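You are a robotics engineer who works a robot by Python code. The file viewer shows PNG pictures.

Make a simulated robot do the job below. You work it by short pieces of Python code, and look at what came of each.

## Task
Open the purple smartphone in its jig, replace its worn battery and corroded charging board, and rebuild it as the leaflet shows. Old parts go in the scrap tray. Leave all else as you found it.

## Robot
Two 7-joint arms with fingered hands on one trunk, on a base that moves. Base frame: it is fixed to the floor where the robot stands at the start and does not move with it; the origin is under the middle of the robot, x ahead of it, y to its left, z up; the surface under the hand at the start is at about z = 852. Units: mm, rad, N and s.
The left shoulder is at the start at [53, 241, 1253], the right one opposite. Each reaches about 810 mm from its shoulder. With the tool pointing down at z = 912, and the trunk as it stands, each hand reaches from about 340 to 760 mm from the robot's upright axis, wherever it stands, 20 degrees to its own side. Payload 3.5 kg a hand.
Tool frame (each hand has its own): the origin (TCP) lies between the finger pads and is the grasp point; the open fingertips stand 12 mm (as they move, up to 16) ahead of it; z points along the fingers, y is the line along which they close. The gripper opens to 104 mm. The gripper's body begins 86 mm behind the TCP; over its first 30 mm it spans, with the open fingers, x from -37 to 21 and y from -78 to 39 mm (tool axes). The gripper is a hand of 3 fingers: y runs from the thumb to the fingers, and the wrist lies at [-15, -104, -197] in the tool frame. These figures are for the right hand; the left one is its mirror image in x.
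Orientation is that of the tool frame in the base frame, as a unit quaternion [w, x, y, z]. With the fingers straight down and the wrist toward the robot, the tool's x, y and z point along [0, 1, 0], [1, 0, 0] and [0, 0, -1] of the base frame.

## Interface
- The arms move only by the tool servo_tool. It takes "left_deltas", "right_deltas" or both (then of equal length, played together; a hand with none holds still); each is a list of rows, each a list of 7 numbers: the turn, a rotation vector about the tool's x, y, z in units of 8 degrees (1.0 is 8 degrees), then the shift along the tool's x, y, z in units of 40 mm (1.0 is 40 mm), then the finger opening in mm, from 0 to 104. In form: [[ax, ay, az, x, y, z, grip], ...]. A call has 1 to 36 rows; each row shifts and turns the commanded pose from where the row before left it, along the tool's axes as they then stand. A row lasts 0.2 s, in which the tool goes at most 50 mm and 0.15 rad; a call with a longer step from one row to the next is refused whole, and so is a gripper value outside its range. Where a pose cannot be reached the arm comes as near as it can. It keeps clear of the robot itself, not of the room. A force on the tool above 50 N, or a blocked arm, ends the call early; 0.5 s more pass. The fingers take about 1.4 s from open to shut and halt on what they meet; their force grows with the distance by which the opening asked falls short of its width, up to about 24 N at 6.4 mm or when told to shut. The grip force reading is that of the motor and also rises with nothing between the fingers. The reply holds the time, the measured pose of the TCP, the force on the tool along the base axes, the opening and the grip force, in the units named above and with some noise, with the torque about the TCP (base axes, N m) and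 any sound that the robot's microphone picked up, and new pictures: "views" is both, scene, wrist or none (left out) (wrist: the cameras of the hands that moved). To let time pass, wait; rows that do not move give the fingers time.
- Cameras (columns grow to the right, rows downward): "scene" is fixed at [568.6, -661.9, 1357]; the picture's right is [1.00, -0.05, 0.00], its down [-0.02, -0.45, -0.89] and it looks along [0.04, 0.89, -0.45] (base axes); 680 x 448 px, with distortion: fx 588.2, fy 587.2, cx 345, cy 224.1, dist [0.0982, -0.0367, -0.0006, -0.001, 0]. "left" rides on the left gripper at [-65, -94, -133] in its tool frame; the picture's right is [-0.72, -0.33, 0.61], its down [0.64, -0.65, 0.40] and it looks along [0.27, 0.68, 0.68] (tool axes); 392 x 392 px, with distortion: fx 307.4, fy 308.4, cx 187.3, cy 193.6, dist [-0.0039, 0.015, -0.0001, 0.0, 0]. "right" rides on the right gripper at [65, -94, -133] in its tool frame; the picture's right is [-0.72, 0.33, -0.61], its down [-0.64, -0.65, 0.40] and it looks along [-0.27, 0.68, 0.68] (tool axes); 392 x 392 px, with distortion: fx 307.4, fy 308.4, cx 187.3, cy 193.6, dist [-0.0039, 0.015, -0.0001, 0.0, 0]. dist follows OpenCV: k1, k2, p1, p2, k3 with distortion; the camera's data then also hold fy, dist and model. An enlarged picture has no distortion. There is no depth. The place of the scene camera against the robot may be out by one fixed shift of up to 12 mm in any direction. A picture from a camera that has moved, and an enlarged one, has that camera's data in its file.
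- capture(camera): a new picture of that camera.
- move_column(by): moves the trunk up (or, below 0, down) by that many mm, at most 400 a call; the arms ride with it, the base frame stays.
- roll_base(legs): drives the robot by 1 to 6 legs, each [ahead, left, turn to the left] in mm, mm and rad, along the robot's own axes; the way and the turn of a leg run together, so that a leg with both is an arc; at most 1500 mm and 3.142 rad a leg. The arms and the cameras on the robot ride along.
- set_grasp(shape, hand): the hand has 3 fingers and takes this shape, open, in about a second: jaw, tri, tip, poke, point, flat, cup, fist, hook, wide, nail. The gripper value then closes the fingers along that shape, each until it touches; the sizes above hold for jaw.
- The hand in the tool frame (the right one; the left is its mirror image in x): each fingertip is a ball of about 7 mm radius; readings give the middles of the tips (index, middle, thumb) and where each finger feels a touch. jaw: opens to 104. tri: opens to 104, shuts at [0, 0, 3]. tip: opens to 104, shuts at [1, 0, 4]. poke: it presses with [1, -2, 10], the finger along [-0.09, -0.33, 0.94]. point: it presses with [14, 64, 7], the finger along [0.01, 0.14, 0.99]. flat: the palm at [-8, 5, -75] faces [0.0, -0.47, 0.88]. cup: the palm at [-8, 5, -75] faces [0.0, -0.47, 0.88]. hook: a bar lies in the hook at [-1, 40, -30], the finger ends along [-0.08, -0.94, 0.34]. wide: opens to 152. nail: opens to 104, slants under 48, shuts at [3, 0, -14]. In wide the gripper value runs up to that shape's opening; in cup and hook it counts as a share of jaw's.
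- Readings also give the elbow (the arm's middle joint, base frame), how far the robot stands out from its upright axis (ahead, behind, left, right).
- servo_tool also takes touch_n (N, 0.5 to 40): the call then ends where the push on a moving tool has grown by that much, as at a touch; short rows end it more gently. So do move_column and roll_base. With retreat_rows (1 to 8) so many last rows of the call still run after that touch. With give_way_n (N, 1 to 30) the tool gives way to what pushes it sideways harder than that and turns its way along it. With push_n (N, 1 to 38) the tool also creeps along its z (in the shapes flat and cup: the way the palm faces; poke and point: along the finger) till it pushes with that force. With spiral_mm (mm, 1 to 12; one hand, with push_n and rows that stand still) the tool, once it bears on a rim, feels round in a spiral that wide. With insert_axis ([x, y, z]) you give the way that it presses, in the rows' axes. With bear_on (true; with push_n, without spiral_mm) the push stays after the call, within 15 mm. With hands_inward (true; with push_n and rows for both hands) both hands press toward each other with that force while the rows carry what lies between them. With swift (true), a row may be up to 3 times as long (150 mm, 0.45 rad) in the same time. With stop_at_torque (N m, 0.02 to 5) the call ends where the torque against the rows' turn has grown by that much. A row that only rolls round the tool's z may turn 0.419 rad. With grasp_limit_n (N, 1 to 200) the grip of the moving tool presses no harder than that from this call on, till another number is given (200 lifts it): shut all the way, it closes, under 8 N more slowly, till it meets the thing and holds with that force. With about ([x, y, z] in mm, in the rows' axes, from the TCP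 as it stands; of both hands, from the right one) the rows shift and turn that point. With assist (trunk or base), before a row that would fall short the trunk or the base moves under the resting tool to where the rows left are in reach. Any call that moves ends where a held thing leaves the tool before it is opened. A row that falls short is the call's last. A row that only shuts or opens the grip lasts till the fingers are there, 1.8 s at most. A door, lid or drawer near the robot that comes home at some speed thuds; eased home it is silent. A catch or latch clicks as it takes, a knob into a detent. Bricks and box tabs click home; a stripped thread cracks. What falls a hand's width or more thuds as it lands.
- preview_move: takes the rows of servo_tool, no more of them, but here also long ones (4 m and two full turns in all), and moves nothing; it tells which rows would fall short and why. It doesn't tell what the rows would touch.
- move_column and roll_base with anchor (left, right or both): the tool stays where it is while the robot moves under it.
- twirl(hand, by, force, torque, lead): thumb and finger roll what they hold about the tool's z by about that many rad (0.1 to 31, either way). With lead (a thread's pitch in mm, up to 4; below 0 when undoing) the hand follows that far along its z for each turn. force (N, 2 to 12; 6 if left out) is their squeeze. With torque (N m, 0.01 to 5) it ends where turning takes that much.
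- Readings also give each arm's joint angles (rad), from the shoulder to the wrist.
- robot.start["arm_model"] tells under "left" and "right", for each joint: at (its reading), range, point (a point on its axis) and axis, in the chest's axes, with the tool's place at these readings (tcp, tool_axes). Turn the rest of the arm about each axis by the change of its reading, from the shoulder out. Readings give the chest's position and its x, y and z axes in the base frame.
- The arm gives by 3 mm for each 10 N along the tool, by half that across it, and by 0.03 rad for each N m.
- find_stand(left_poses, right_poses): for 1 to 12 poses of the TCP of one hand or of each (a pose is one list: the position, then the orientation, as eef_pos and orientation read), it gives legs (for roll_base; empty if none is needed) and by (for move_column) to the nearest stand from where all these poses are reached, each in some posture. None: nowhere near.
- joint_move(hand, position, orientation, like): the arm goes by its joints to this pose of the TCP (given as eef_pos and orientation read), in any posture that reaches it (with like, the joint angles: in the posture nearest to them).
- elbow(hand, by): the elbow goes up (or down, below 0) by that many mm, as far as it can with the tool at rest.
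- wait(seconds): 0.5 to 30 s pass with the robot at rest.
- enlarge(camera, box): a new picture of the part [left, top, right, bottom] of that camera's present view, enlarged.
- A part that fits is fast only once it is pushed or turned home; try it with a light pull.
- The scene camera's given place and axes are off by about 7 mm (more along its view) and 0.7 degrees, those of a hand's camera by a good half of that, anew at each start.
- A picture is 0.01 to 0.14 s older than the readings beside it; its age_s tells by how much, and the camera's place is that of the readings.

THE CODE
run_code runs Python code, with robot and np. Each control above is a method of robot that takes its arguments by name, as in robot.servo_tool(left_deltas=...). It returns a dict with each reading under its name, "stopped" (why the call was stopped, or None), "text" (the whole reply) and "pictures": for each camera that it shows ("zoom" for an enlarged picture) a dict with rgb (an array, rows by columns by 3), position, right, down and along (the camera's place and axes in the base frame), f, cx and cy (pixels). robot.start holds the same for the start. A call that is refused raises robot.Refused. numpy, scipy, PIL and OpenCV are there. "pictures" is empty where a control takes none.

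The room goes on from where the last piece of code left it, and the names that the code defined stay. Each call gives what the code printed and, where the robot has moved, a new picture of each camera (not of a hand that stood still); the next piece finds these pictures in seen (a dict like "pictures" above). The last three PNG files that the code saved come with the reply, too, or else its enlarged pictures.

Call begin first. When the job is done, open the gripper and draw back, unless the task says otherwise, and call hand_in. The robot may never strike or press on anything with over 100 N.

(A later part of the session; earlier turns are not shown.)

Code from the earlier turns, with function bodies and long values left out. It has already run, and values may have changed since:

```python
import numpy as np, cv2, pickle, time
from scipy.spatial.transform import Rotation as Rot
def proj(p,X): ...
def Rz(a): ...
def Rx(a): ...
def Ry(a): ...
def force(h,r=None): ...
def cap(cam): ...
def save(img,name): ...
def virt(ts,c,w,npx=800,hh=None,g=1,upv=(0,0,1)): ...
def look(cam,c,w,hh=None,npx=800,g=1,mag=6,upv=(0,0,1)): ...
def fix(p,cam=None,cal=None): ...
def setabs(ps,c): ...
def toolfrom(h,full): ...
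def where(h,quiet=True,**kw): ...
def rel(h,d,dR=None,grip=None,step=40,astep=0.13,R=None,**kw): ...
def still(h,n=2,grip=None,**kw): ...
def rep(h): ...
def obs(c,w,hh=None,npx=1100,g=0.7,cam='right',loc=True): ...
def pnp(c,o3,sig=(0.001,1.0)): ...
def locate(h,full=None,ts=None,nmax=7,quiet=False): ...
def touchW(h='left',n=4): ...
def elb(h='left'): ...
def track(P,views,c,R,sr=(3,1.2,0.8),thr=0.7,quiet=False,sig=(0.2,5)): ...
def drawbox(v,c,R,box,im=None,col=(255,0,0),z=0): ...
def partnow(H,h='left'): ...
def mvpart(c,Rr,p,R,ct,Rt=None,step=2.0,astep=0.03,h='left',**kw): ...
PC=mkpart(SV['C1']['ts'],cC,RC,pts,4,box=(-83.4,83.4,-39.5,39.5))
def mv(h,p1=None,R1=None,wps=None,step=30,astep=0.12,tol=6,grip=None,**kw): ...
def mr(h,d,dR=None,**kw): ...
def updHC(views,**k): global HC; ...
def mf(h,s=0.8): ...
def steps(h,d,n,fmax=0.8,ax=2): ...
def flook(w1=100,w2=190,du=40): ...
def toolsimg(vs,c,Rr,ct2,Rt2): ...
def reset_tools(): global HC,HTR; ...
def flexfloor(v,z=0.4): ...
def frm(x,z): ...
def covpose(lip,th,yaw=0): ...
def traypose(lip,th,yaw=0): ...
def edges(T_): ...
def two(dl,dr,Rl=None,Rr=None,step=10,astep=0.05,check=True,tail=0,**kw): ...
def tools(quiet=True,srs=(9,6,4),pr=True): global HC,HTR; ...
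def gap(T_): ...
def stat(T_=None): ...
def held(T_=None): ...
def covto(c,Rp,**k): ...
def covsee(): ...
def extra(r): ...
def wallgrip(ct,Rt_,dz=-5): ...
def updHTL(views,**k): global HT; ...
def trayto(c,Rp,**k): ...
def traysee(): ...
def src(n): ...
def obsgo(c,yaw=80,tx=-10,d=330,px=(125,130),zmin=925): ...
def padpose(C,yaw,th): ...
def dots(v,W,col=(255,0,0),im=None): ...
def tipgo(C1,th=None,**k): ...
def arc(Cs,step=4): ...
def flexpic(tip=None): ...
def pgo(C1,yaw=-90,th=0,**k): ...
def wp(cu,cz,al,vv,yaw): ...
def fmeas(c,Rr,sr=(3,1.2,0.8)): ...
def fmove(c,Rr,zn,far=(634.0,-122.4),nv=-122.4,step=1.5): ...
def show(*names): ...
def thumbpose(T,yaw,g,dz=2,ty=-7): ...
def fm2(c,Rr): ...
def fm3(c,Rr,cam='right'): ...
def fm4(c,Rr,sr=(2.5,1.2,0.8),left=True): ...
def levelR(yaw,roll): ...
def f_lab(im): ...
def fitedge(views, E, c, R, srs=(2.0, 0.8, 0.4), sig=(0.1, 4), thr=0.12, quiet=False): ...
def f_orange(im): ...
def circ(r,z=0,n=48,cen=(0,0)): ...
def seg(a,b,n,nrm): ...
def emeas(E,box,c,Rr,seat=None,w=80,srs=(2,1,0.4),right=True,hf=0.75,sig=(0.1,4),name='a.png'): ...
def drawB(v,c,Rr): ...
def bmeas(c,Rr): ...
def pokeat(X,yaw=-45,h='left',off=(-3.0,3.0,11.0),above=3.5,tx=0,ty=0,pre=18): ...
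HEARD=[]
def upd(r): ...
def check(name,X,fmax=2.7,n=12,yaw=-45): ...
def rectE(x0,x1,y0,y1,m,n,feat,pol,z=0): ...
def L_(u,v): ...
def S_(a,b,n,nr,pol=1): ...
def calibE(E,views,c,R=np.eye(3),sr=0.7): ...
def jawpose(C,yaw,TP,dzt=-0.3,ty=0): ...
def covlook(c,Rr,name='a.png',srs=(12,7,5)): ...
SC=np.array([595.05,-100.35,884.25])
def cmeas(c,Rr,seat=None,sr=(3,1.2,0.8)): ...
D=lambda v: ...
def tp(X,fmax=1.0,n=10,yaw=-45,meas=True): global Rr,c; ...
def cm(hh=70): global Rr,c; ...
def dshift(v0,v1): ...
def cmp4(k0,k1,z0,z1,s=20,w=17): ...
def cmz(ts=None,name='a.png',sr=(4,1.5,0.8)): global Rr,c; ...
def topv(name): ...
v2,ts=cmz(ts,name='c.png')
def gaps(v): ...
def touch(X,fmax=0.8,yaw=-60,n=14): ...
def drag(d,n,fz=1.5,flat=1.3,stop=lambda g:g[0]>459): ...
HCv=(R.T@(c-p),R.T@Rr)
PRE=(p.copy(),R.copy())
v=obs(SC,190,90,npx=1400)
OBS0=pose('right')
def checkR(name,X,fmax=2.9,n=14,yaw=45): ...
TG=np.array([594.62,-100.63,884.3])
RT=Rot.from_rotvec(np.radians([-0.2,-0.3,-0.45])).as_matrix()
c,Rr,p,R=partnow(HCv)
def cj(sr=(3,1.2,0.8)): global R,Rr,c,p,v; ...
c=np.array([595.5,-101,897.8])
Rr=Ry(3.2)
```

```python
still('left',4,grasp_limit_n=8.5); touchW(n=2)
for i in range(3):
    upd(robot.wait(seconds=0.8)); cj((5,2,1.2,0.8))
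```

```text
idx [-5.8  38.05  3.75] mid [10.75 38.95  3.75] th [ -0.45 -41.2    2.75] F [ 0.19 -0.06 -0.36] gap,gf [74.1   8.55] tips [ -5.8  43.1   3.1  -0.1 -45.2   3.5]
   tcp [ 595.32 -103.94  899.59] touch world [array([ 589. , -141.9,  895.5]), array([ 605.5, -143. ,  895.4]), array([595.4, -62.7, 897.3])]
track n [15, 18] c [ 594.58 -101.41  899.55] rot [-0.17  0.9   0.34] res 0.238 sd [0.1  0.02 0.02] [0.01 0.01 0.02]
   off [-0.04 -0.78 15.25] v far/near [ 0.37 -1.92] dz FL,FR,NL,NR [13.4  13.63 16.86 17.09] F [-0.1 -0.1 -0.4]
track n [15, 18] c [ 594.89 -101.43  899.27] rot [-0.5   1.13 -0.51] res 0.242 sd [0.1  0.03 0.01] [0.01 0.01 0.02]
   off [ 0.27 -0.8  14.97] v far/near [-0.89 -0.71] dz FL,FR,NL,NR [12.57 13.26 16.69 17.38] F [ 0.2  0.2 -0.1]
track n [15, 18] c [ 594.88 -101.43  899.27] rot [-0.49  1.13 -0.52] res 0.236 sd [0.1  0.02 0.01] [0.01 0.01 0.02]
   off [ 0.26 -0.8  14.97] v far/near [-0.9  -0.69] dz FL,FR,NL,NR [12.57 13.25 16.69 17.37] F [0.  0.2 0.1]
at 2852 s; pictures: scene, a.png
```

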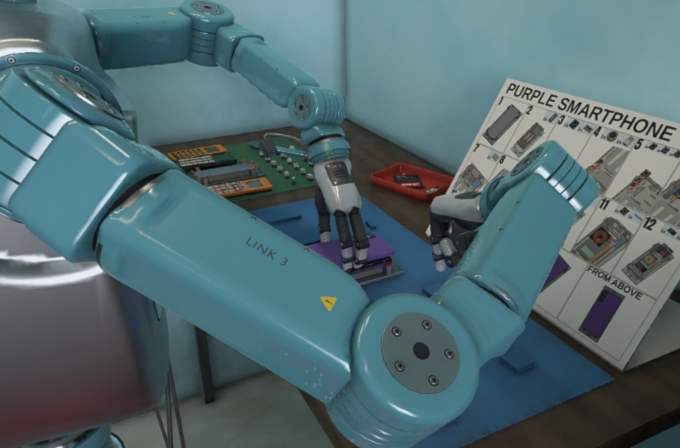

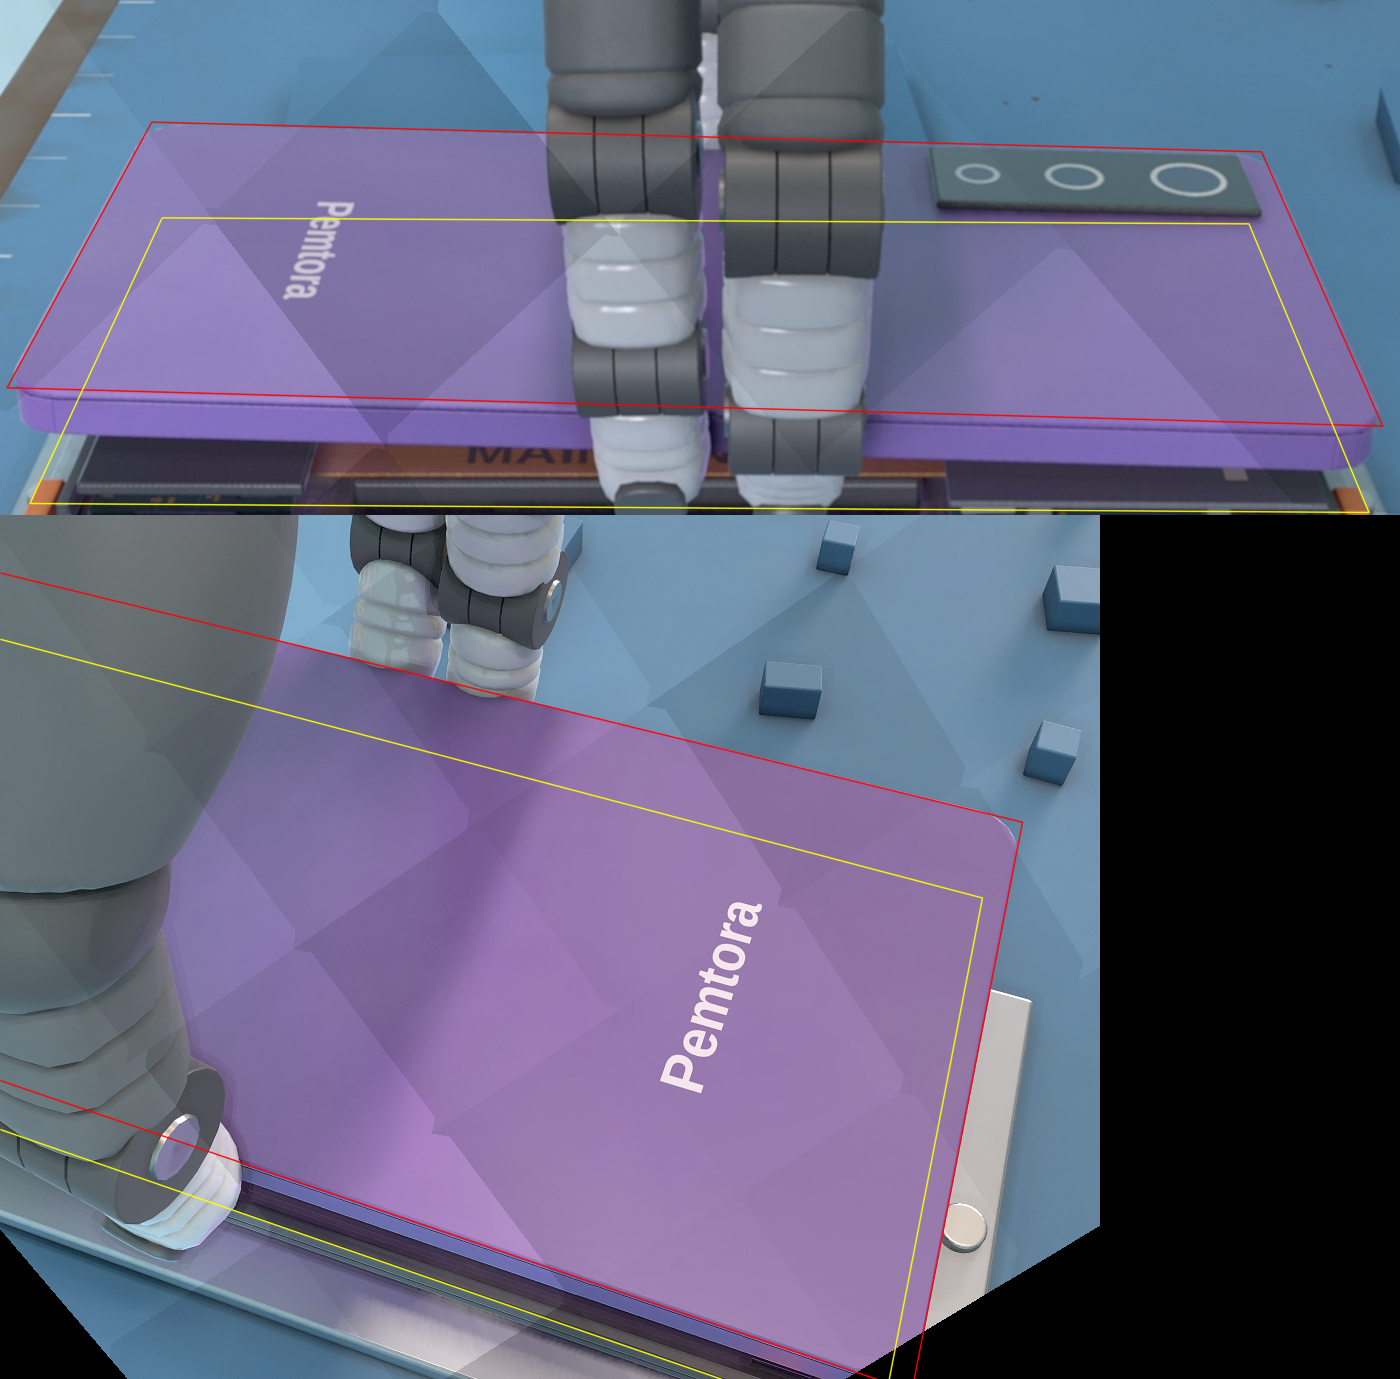

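```python
def cj(sr=(3,1.2,0.8)):
    global c,Rr,p,R,v
    x=obs(c+[-50,0,0],80,70,cam='left',npx=500); v=obs(SC,190,70,npx=1400)
    c,Rr,n=track(PC,[x['ts'],v['ts']],c,Rr,sr=sr,thr=0.55,sig=(0.03,3)); p,R=toolfrom('left',fix(x['ts'][0])); e=Rot.from_matrix(Rr@RT.T).as_rotvec()
    save(drawbox(v,TG,RT,PC['box'],drawbox(v,c,Rr,PC['box']),(255,255,0)),'a.png')
    print('   off',np.round(c-TG,2),'v far/near',np.round([c[1]-TG[1]+83*e[2],c[1]-TG[1]-83*e[2]],2),'dz FL,FR,NL,NR',np.round([(c+Rr@[a,b,0])[2]-TG[2]-a*0.0052 for a,b in [(83,39),(83,-39),(-83,39),(-83,-39)]],2),'F',np.round(force('left'),1),gaps(v))
    return n
n=cj()
if n and n[1]>=14:
    c,Rr,st=mvpart(c,Rr,p,R,TG+[0,0,11],RT,step=1.5,astep=0.006); n=cj()
if n and n[1]>=14:
    c,Rr,st=mvpart(c,Rr,p,R,TG+[0,0,7],RT,step=1.5,astep=0.006); n=cj()
```

```text
track n [9, 18] c [ 594.76 -101.95  899.51] rot [-0.43  0.89 -1.09] res 0.06 sd [0.09 0.03 0.04] [0.02 0.03 0.03]
   off [ 0.14 -1.32 15.21] v far/near [-2.25 -0.39] dz FL,FR,NL,NR [13.19 13.79 16.62 17.22] F [0.  0.2 0.1] [441.7, 443.6, 444.3]
   left p [ 598.68 -101.58  895.  ] F [-0.29 -0.12 -0.25] gap 74.9 gf 8.4 [[-6.4, 38.4, 4.0], [11.5, 38.4, 4.3], [-0.9, -40.7, 2.8]]
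track n [9, 18] c [ 595.6  -100.84  895.47] rot [-0.06 -0.41 -0.54] res 0.044 sd [0.1  0.03 0.02] [0.01 0.02 0.02]
   off [ 0.98 -0.21 11.17] v far/near [-0.33 -0.08] dz FL,FR,NL,NR [11.29 11.37 10.96 11.05] F [-0.3 -0.1 -0.2] [442.2, 458.4, 446.1]
   left p [ 597.1 -102.4  890.4] F [-0.09 -0.25  0.01] gap 74.9 gf 8.8 [[-6.1, 38.1, 4.2], [11.6, 38.5, 3.7], [-1.2, -41.0, 3.4]]
track n [9, 18] c [ 594.43 -100.28  891.14] rot [-0.09 -0.51 -0.59] res 0.063 sd [0.1  0.03 0.03] [0.02 0.03 0.03]
   off [-0.19  0.35  6.84] v far/near [0.15 0.54] dz FL,FR,NL,NR [7.09 7.21 6.48 6.6 ] F [-0.1 -0.3  0. ] [441.7, 447.5, 445.2]
at 2855 s; pictures: scene, left, a.png
```

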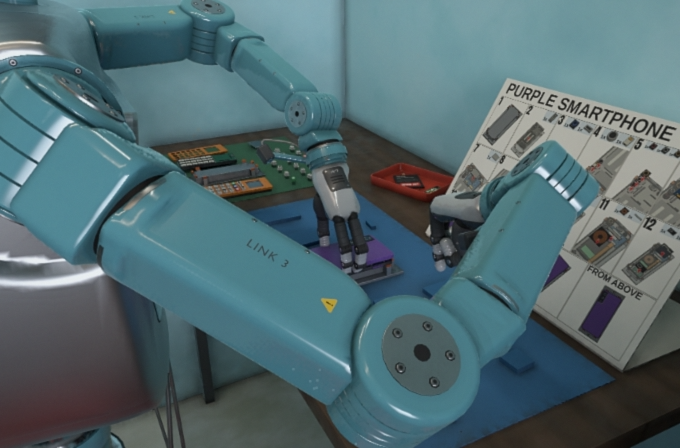

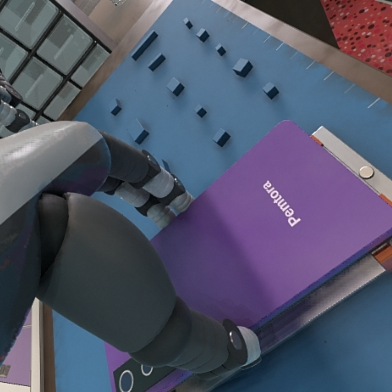

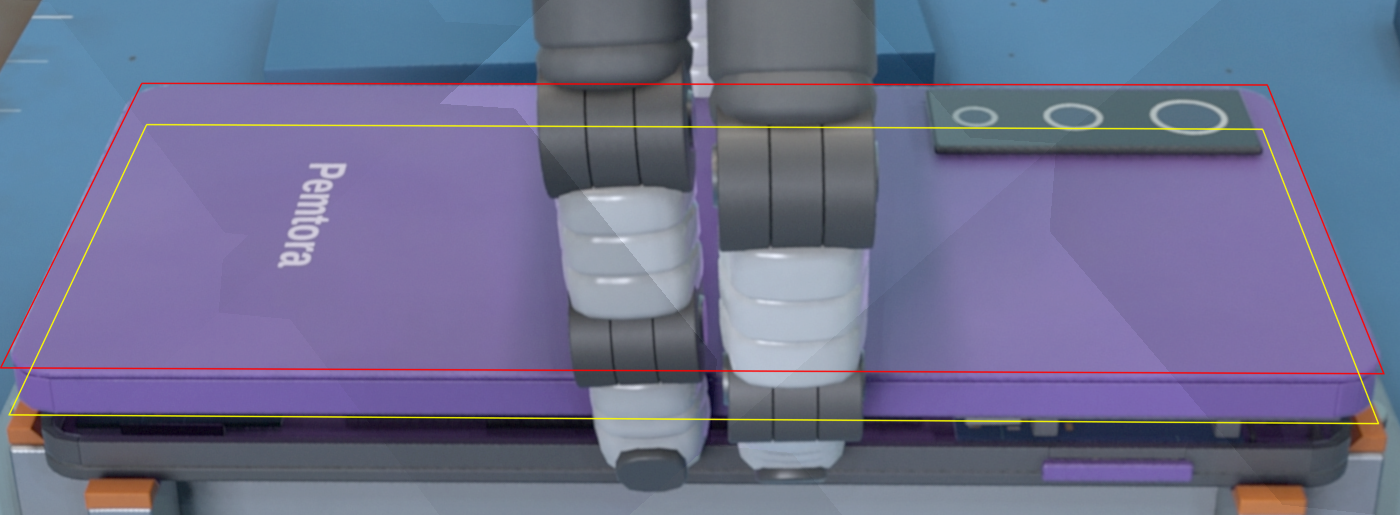

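```python
for z in (5.0,3.4,2.0):
    e=TG+[0,0,z]-c; e[:2]*=0.7
    rel('left',e,step=2.0); still('left',3); c=c+e; n=cj()
    if not n or n[1]<14 or force('left')[2]>0.8: break
```

```text
track n [9, 18] c [ 594.4  -100.4   889.69] rot [-0.11 -0.53 -0.61] res 0.057 sd [0.1  0.03 0.03] [0.02 0.03 0.03]
   off [-0.22  0.23  5.39] v far/near [0.   0.45] dz FL,FR,NL,NR [5.64 5.79 4.98 5.13] F [-0.1 -0.2 -0.2] [441.7, 458.1, 445.1]
track n [9, 18] c [ 593.97 -101.25  887.14] rot [-0.05 -0.52 -0.61] res 0.056 sd [0.1  0.03 0.03] [0.02 0.03 0.03]
   off [-0.65 -0.62  2.84] v far/near [-0.86 -0.39] dz FL,FR,NL,NR [3.13 3.19 2.49 2.55] F [-0.1  0.1 -0.2] [444.9, 451.2, 449.1]
track n [9, 18] c [ 595.32 -100.86  886.09] rot [-0.01 -0.48 -0.61] res 0.044 sd [0.09 0.03 0.03] [0.01 0.03 0.02]
   off [ 0.7  -0.23  1.79] v far/near [-0.45  0.  ] dz FL,FR,NL,NR [2.05 2.06 1.51 1.52] F [ 0.3 -0.3 -0.5] [449.8, 455.1, 454.5]
at 2859 s; pictures: scene, left, a.png
```

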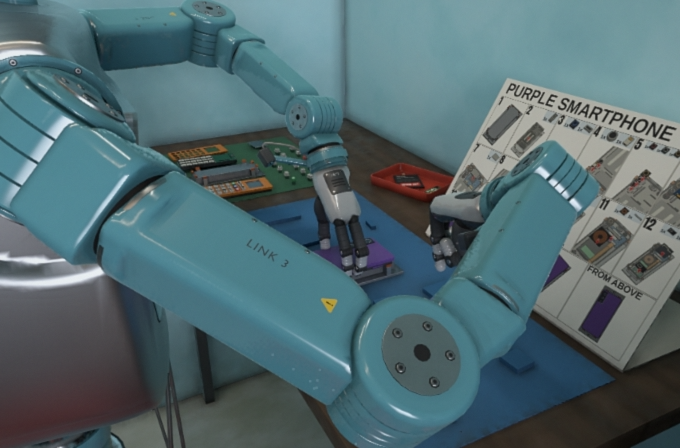

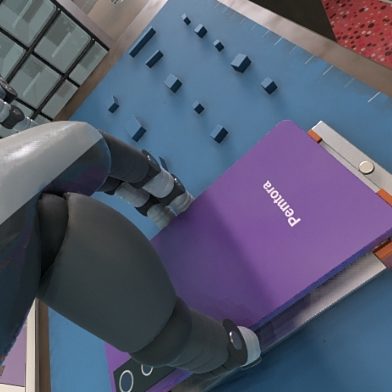

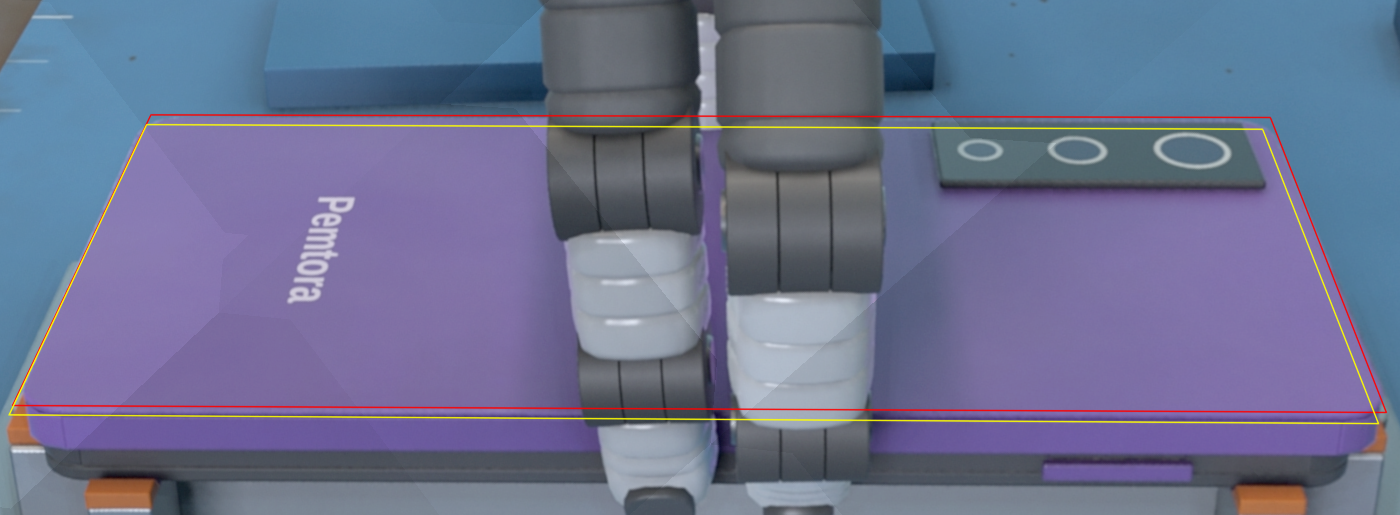

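```python
RT2=Rot.from_rotvec(np.radians([-1.3,0.2,-0.45])).as_matrix()
c,Rr,st=mvpart(c,Rr,p,R,TG+[0.8,0.7,2.3],RT2,step=1.5,astep=0.01); n=cj()
for i in range(3):
    e=TG+[0.8,0.7,1.3]-c
    if abs(e[2])<0.35 and c[0]-TG[0]>0.2 and c[1]-TG[1]>0.2: break
    e[:2]*=0.6; rel('left',e,step=2.0); still('left',3); c=c+e; n=cj()
    if force('left')[2]>0.9: break
```

```text
left p [ 596.75 -100.49  885.2 ] F [ 0.06 -0.35 -0.24] gap 74.9 gf 7.9 [[-6.1, 38.6, 3.2], [11.7, 37.9, 3.9], [-0.3, -40.5, 3.4]]
track n [9, 18] c [595.11 -99.12 886.86] rot [-1.33  0.1  -0.75] res 0.06 sd [0.1  0.03 0.03] [0.02 0.03 0.03]
   off [0.49 1.51 2.56] v far/near [1.07 1.95] dz FL,FR,NL,NR [1.09 2.9  2.21 4.02] F [ 0.1 -0.3 -0.2] [438.5, 464.8, 442.7]
   locate doubtful 2 [ 0.7   4.71 -2.79] 0.02069982187413205
track n [9, 0] c [ 595.57 -100.09  885.9 ] rot [-1.5   0.19 -0.21] res 0.011 sd [1.12 1.57 0.14] [0.13 1.11 1.85]
   off [0.95 0.54 1.6 ] v far/near [0.88 0.2 ] dz FL,FR,NL,NR [-0.12  1.92  1.29  3.33] F [ 0.2 -0.3  0. ] [457.7, 437.4, 440.1]
at 2861 s; pictures: scene, a.png
```

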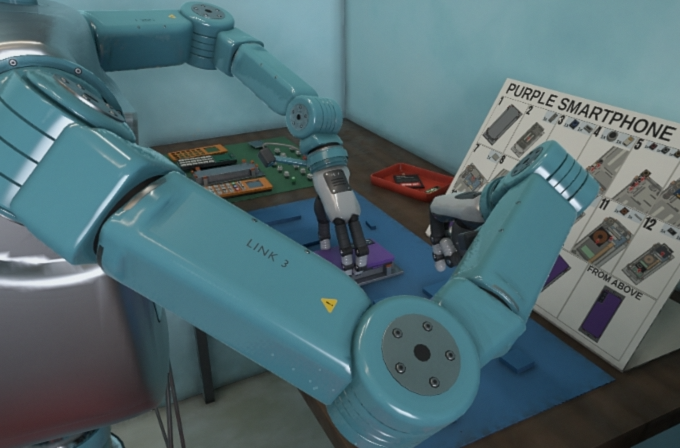

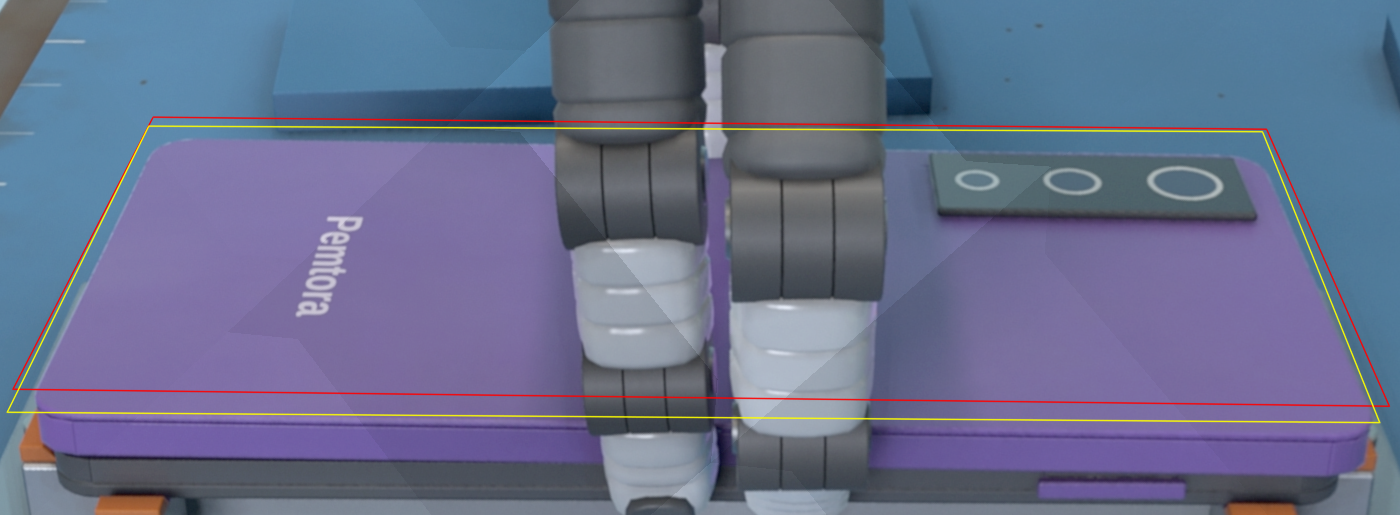

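```python
show('setabs'); show('fix')
res=[]
for i in range(4):
    full,n=locate('right',quiet=True,nmax=8); res.append((n or 0,full)); print(n,fix(full)['position'] if 'cam' in full else full['position'])
RFIX=max(res,key=lambda t:t[0])[1]
```

```text
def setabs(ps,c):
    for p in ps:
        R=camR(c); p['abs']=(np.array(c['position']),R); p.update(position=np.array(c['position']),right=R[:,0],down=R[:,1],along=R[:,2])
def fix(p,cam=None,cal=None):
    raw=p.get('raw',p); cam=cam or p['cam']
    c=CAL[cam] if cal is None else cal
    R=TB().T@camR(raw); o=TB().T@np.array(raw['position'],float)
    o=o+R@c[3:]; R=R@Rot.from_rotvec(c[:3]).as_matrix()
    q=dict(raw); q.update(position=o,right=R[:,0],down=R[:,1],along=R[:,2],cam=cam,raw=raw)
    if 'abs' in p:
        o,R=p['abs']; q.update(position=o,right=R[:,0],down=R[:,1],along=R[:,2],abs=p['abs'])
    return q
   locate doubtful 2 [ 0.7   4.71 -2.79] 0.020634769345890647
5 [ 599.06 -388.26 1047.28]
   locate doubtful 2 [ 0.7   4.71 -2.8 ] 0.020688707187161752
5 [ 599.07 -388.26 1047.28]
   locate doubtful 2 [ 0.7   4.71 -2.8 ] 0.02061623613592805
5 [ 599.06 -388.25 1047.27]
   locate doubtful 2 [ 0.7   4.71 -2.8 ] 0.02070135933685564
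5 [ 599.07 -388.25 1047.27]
at 2861 s; pictures: 19516_zoom.png, 19517_zoom.png, 19518_zoom.png
```

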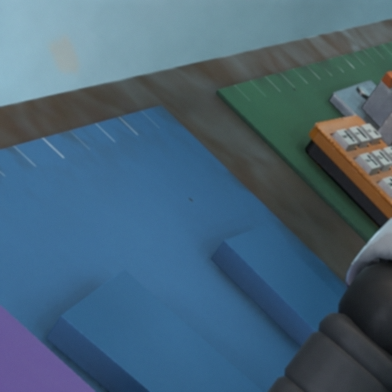

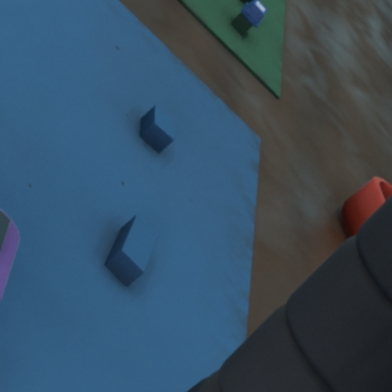

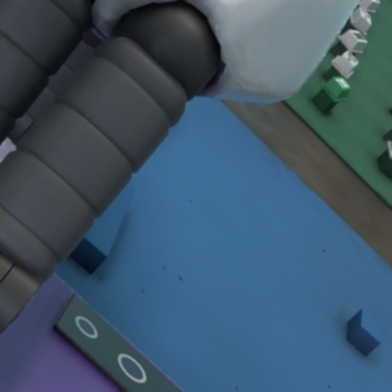

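```python
def rv():
    v=look('right',SC,190,70,1400,0.7); ts=v['ts']; setabs(ts,RFIX); v=virt(ts,SC,190,1400,70,0.7); v['ts']=ts; return v
def cj(sr=(3,1.2,0.8)):
    global c,Rr,p,R,v
    x=obs(c+[-50,0,0],80,70,cam='left',npx=500); v=rv()
    c,Rr,n=track(PC,[x['ts'],v['ts']],c,Rr,sr=sr,thr=0.55,sig=(0.03,3),quiet=True); p,R=toolfrom('left',fix(x['ts'][0])); e=Rot.from_matrix(Rr@RT.T).as_rotvec()
    save(drawbox(v,TG,RT,PC['box'],drawbox(v,c,Rr,PC['box']),(255,255,0)),'a.png')
    print(n,'off',np.round(c-TG,2),'v far/near',np.round([c[1]-TG[1]+83*e[2],c[1]-TG[1]-83*e[2]],2),'dz FL,FR,NL,NR',np.round([(c+Rr@[a,b,0])[2]-TG[2]-a*0.0052 for a,b in [(83,39),(83,-39),(-83,39),(-83,-39)]],2),'F',np.round(force('left'),1),gaps(v)[::2])
    return n
n=cj()
```

```text
[9, 0] off [0.96 0.46 1.54] v far/near [0.77 0.15] dz FL,FR,NL,NR [-0.21  1.94  1.13  3.28] F [ 0.2 -0.3  0. ] [457.7, 439.8]
at 2861 s; pictures: a.png
```

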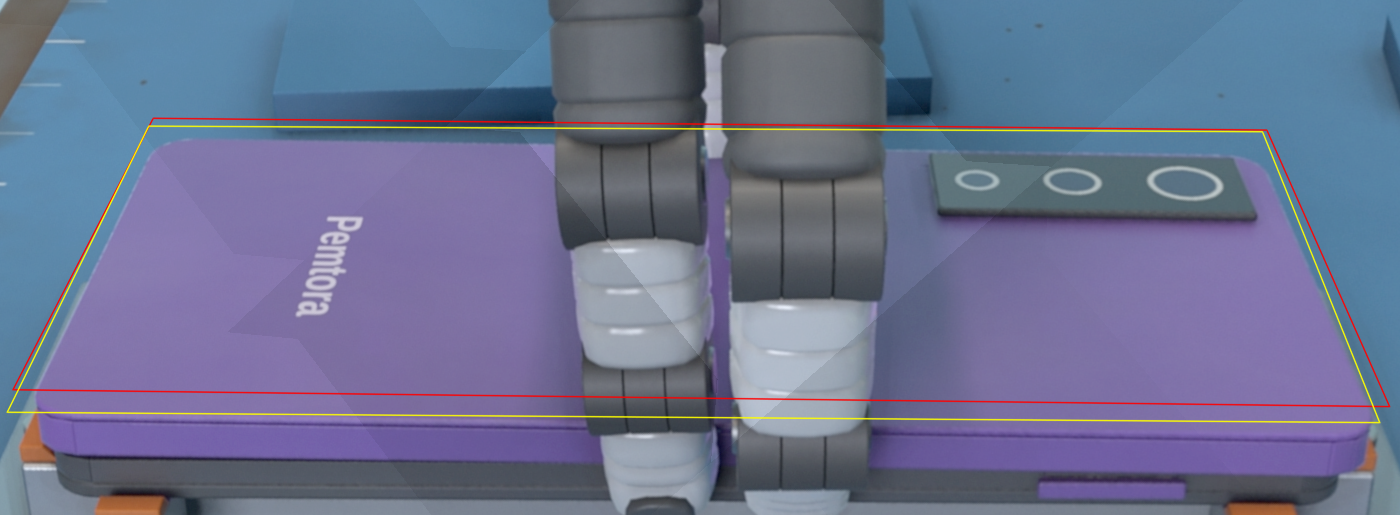

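```python
show('locate'); print(fix(cap('right'))['position']); print(fix(v2['ts'][0])['position'], fix(v2['ts'][0]['raw'] if 'raw' in v2['ts'][0] else v2['ts'][0],cam='right')['position'])
```

```text
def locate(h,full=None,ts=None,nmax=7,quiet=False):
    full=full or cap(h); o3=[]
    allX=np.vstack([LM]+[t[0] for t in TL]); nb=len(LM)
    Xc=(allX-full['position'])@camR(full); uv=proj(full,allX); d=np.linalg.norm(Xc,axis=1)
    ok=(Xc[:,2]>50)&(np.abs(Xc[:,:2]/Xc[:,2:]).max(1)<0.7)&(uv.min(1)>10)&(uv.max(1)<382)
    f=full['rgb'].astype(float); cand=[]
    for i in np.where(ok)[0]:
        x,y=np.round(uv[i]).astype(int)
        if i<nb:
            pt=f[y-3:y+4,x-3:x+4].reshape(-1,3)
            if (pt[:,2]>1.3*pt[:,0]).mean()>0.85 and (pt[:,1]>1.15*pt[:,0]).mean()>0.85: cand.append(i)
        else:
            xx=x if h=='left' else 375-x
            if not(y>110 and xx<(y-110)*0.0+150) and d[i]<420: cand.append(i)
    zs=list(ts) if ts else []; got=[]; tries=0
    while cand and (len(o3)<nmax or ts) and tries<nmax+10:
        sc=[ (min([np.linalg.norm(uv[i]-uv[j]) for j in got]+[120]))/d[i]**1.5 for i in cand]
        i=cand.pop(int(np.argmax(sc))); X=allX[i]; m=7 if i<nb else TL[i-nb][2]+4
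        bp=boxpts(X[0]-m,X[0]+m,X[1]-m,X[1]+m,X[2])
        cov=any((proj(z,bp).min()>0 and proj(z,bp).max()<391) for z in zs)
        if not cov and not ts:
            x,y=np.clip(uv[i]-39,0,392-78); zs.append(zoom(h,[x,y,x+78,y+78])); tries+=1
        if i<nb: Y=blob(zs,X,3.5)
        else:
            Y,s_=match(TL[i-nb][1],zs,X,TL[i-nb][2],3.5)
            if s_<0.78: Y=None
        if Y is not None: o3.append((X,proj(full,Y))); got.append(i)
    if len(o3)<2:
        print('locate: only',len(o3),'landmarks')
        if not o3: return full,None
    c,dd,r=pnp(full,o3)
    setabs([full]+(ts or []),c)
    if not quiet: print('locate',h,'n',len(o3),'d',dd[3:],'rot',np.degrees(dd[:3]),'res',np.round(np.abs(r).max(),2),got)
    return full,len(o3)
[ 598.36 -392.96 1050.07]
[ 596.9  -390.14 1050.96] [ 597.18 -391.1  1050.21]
at 2861 s; pictures: none, as the robot has not moved
```

```python
full=cap('right'); vv=look('right',SC,200,80,1400,0.7); nts=vv['ts']; o3=[]
def hit(v,px,z):
    d=v['along']+(px[0]-v['cx'])/v['f']*v['right']+(px[1]-v['cy'])/v['f']*v['down']; return v['position']+d*(z-v['position'][2])/d[2]
for px,z in [((122,497),874),((1272,500),874),((275,100),855),((925,85),855),((1120,476),875),((22,440),874),((1378,447),874),((15,50),853)]:
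    X=hit(v2,px,z); w=9 if z>870 else 14
    a=virt(v2['ts'],X+[0,0,-1.5 if z>870 else 0],w,w*10,w*0.6,0.7); b=virt(nts,X+[0,0,-1.5 if z>870 else 0],w+8,w*10+80,w*0.6+8,0.7)
    res=cv2.matchTemplate(b['rgb'],a['rgb'],cv2.TM_CCOEFF_NORMED); _,mx,_,(x,y)=cv2.minMaxLoc(res); dx,dy=(x-40)/10,(y-(b['rgb'].shape[0]-a['rgb'].shape[0])/2)/10
    print(np.round(X,1),round(mx,2),dx,dy)
    if mx>0.9 and abs(dx)<3.5 and abs(dy)<3.5: o3.append((X,proj(full,X+dx*b['right']+dy*b['down'])))
cc,dd,r=pnp(full,o3); print(len(o3),dd[3:],np.degrees(dd[:3]),np.round(r,2)); RFIX=cc
n=cj()
```

```text
[ 524.2 -142.3  874. ] 0.99 -0.7 2.3
[ 665.7 -142.   874. ] 0.99 0.1 2.5
[518.2   6.5 855. ] 0.86 -1.3 2.25
[635.3  13.4 855. ] 0.98 -0.2 2.35
[ 647.5 -138.4  875. ] 1.0 -0.4 2.5
[ 508.8 -129.9  874. ] 0.81 -0.6 2.3
[ 681.4 -130.4  874. ] 0.95 0.3 2.5
[465.   31.5 853. ] 1.0 -0.8 2.25
6 [0.1  1.58 1.85] [ 0.   -0.03 -0.01] [[-0.03  0.02]
 [ 0.06  0.01]
 [-0.01  0.05]
 [-0.02 -0.09]
 [ 0.02 -0.02]]
[9, 18] off [0.99 0.07 1.31] v far/near [-0.16  0.3 ] dz FL,FR,NL,NR [-0.46  1.29  1.34  3.09] F [ 0.2 -0.3  0. ] [441.3, 457.5]
at 2861 s; pictures: a.png
```

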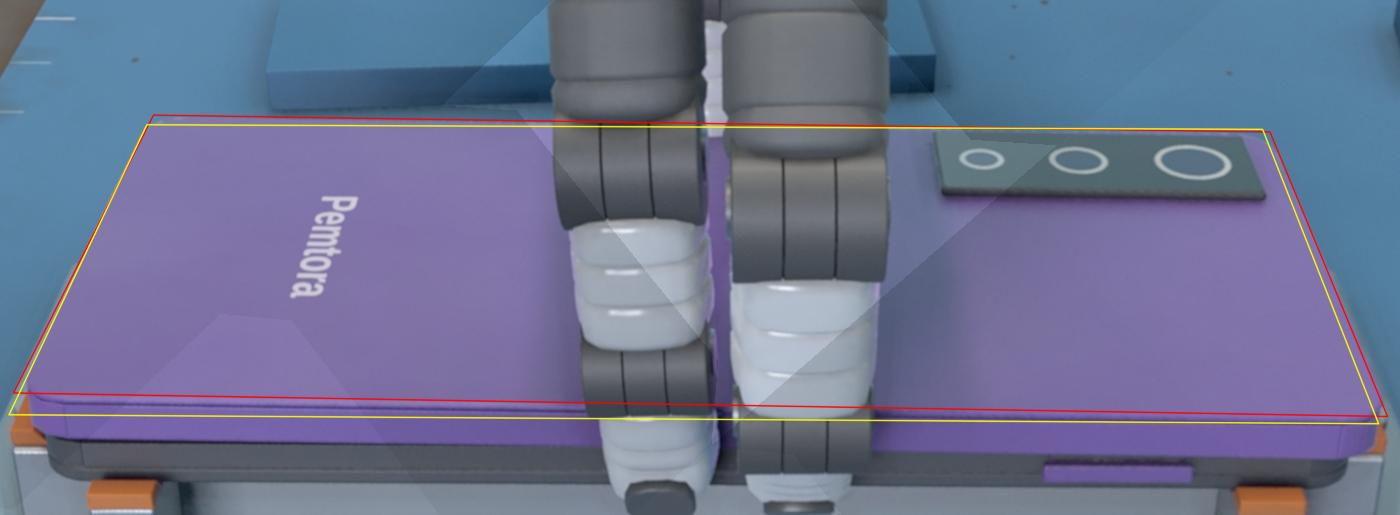

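```python
for i in range(5):
    f=force('left',still('left',4)); d=np.array([-0.6 if f[0]<0.6 else 0,-0.4 if f[1]<0.6 else 0,0.0])
    if not d.any(): break
    rel('left',d); still('left',4); n=cj()
```

```text
[9, 18] off [0.46 0.3  1.11] v far/near [-0.01  0.61] dz FL,FR,NL,NR [-0.59  1.15  1.06  2.8 ] F [-0.  -0.  -0.1] [441.6, 457.4]
[9, 18] off [0.41 0.1  1.28] v far/near [-0.48  0.68] dz FL,FR,NL,NR [-0.37  1.36  1.19  2.93] F [ 0.4  1.  -0.2] [441.1, 458.4]
[9, 18] off [0.12 0.59 1.26] v far/near [-0.08  1.26] dz FL,FR,NL,NR [-0.48  1.26  1.26  3.  ] F [ 1.1  0.7 -0.4] [439.2, 457.5]
[9, 18] off [0.16 0.18 0.64] v far/near [-0.09  0.46] dz FL,FR,NL,NR [-0.39  1.19  0.1   1.68] F [ 2.1  1.1 -0.1] [448.4, 459.0]
at 2871 s; pictures: scene, a.png
```

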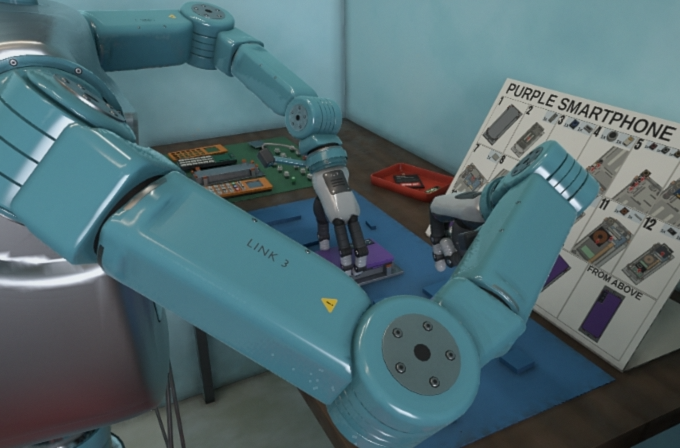

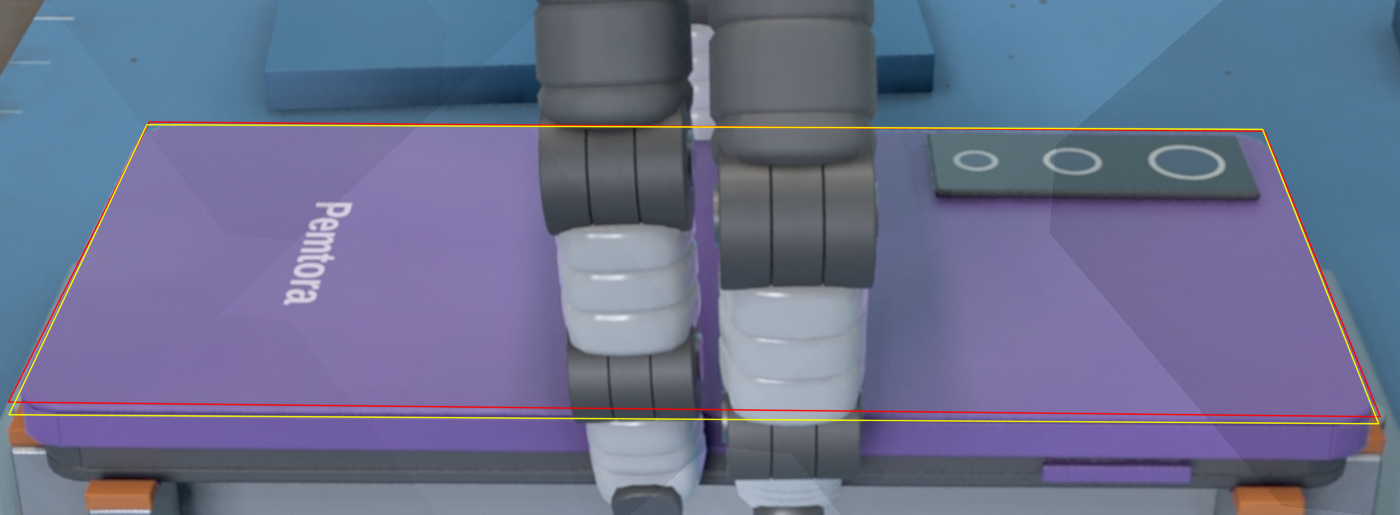

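```python
rel('left',[0.6,-0.15,-0.2],Rz(0.6),astep=0.01); still('left',4); n=cj()
```

```text
[9, 18] off [0.16 0.12 0.45] v far/near [-0.17  0.41] dz FL,FR,NL,NR [-0.4   0.89  0.01  1.29] F [ 1.9  1.9 -0.4] [450.7, 461.0]
at 2873 s; pictures: scene, a.png
```

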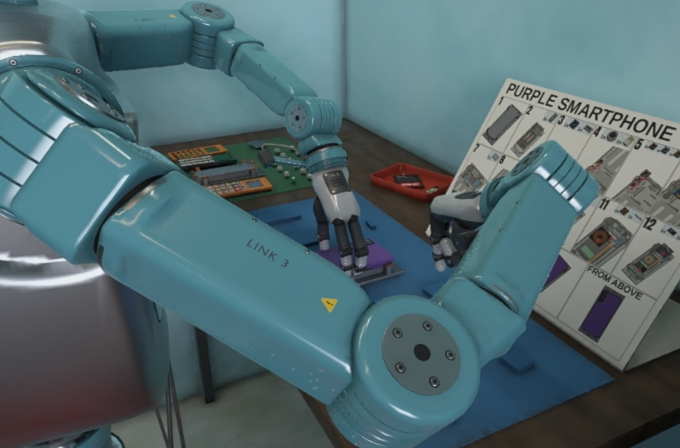

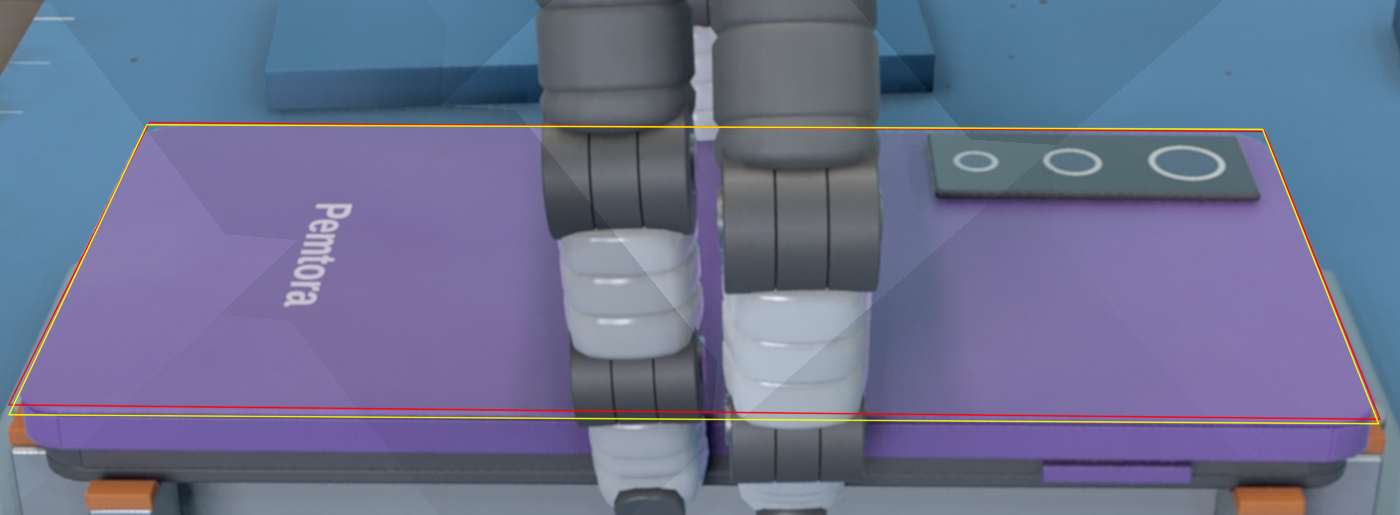

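```python
def fset(T,n=4,tol=0.45,k=0.45,meas=True):
    T=np.array(T,float); nh=len(HEARD)
    for i in range(n):
        f=force('left',still('left',4)); e=f-T
        if np.abs(e).max()<tol or len(HEARD)>nh: break
        rel('left',np.clip(e*k,-0.9,0.9))
    still('left',4)
    if meas: cj()
fset([1.2,-0.1,0.2])
fset([0.0,1.2,0.2])
```

```text
[9, 18] off [-0.02  0.24  0.46] v far/near [0.29 0.18] dz FL,FR,NL,NR [-0.42  1.02 -0.1   1.35] F [ 2.5 -0.   0.2] [450.9, 458.4]
[9, 18] off [ 0.17 -0.02  0.38] v far/near [-0.12  0.08] dz FL,FR,NL,NR [-0.4   0.96 -0.19  1.17] F [-1.1  1.8  0.3] [452.5, 460.2]
at 2883 s; pictures: scene, a.png
```

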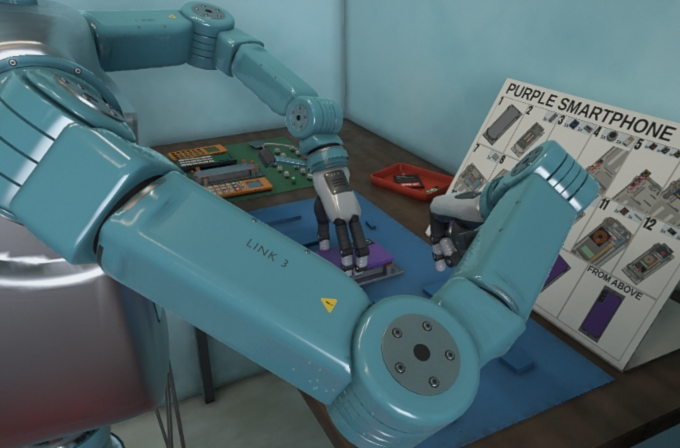

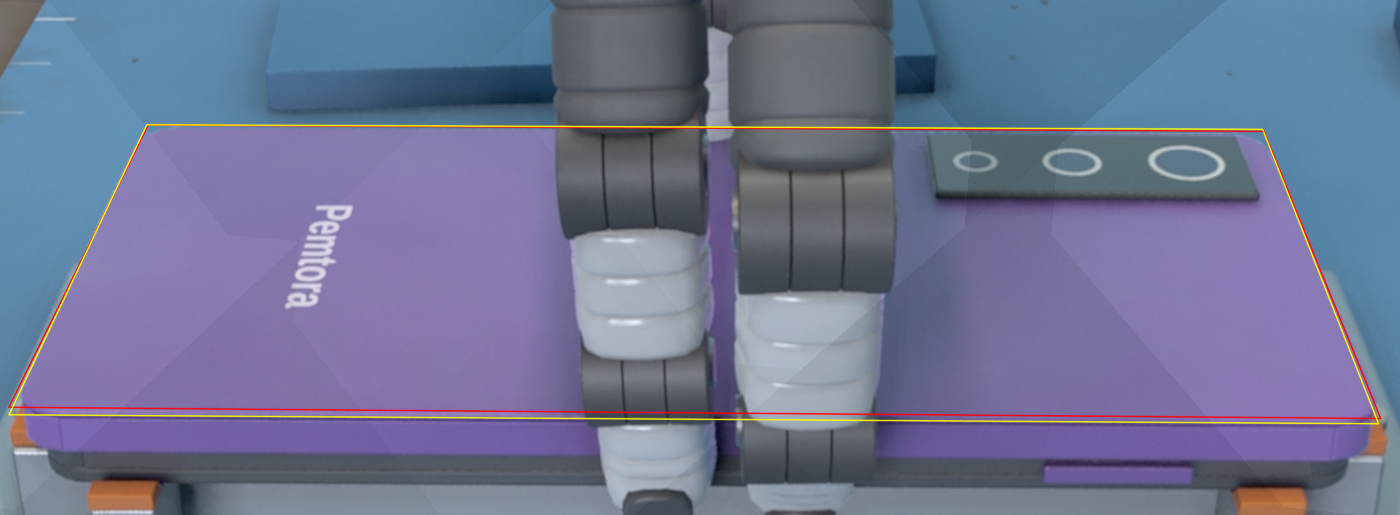

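```python
rel('left',[-0.5,0.25,-0.3],Rx(1.0),astep=0.01); still('left',4); n=cj()
fset([0.0,0.6,1.3],n=3)
```

```text
[9, 18] off [ 0.1  -0.04  0.42] v far/near [-0.17  0.09] dz FL,FR,NL,NR [-0.31  0.92 -0.08  1.15] F [-0.   2.5  0.1] [452.8, 460.9]
[9, 18] off [0.29 0.08 0.63] v far/near [-0.03  0.19] dz FL,FR,NL,NR [0.02 0.23 1.04 1.25] F [ 0.2 -0.3  1.2] [452.2, 464.6]
at 2889 s; pictures: scene, a.png
```

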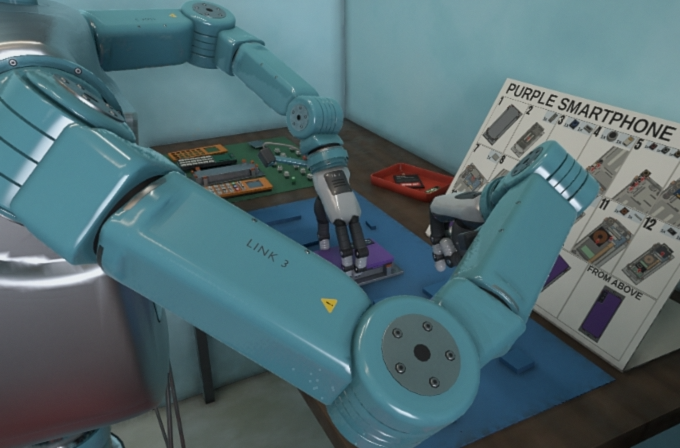

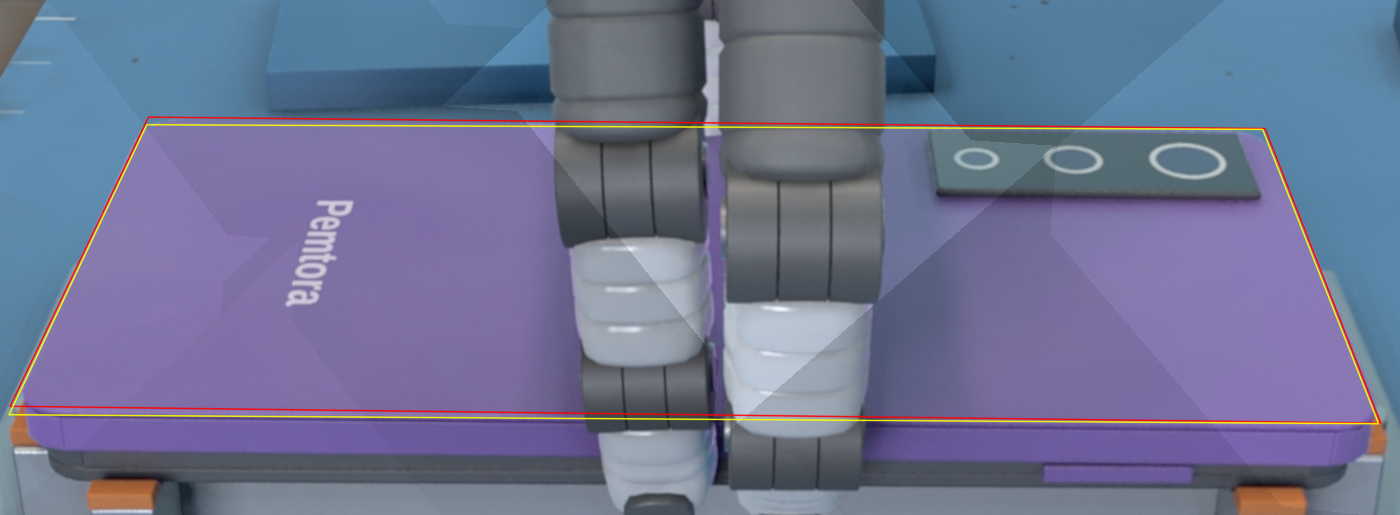

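```python
for i in range(4):
    rel('left',[-0.6,-0.2,0.0]); still('left',4); n=cj(); f=force('left')
    if gaps(v)[0]>457 or f[0]>2.6: break
```

```text
[9, 18] off [0.28 0.07 0.6 ] v far/near [-0.03  0.18] dz FL,FR,NL,NR [-0.01  0.22  0.97  1.2 ] F [ 0.3 -0.1  1. ] [452.4, 464.3]
[9, 18] off [0.16 0.01 0.59] v far/near [-0.07  0.1 ] dz FL,FR,NL,NR [-0.03  0.17  1.    1.21] F [1.  0.2 0.8] [452.7, 465.2]
[9, 18] off [0.13 0.02 0.61] v far/near [-0.    0.04] dz FL,FR,NL,NR [-0.06  0.24  0.98  1.29] F [0.8 0.1 0.6] [452.6, 464.4]
[9, 18] off [ 0.07 -0.01  0.58] v far/near [-0.02 -0.01] dz FL,FR,NL,NR [-0.07  0.18  0.99  1.24] F [2.2 0.9 1.9] [453.1, 464.9]
at 2894 s; pictures: scene, a.png
```

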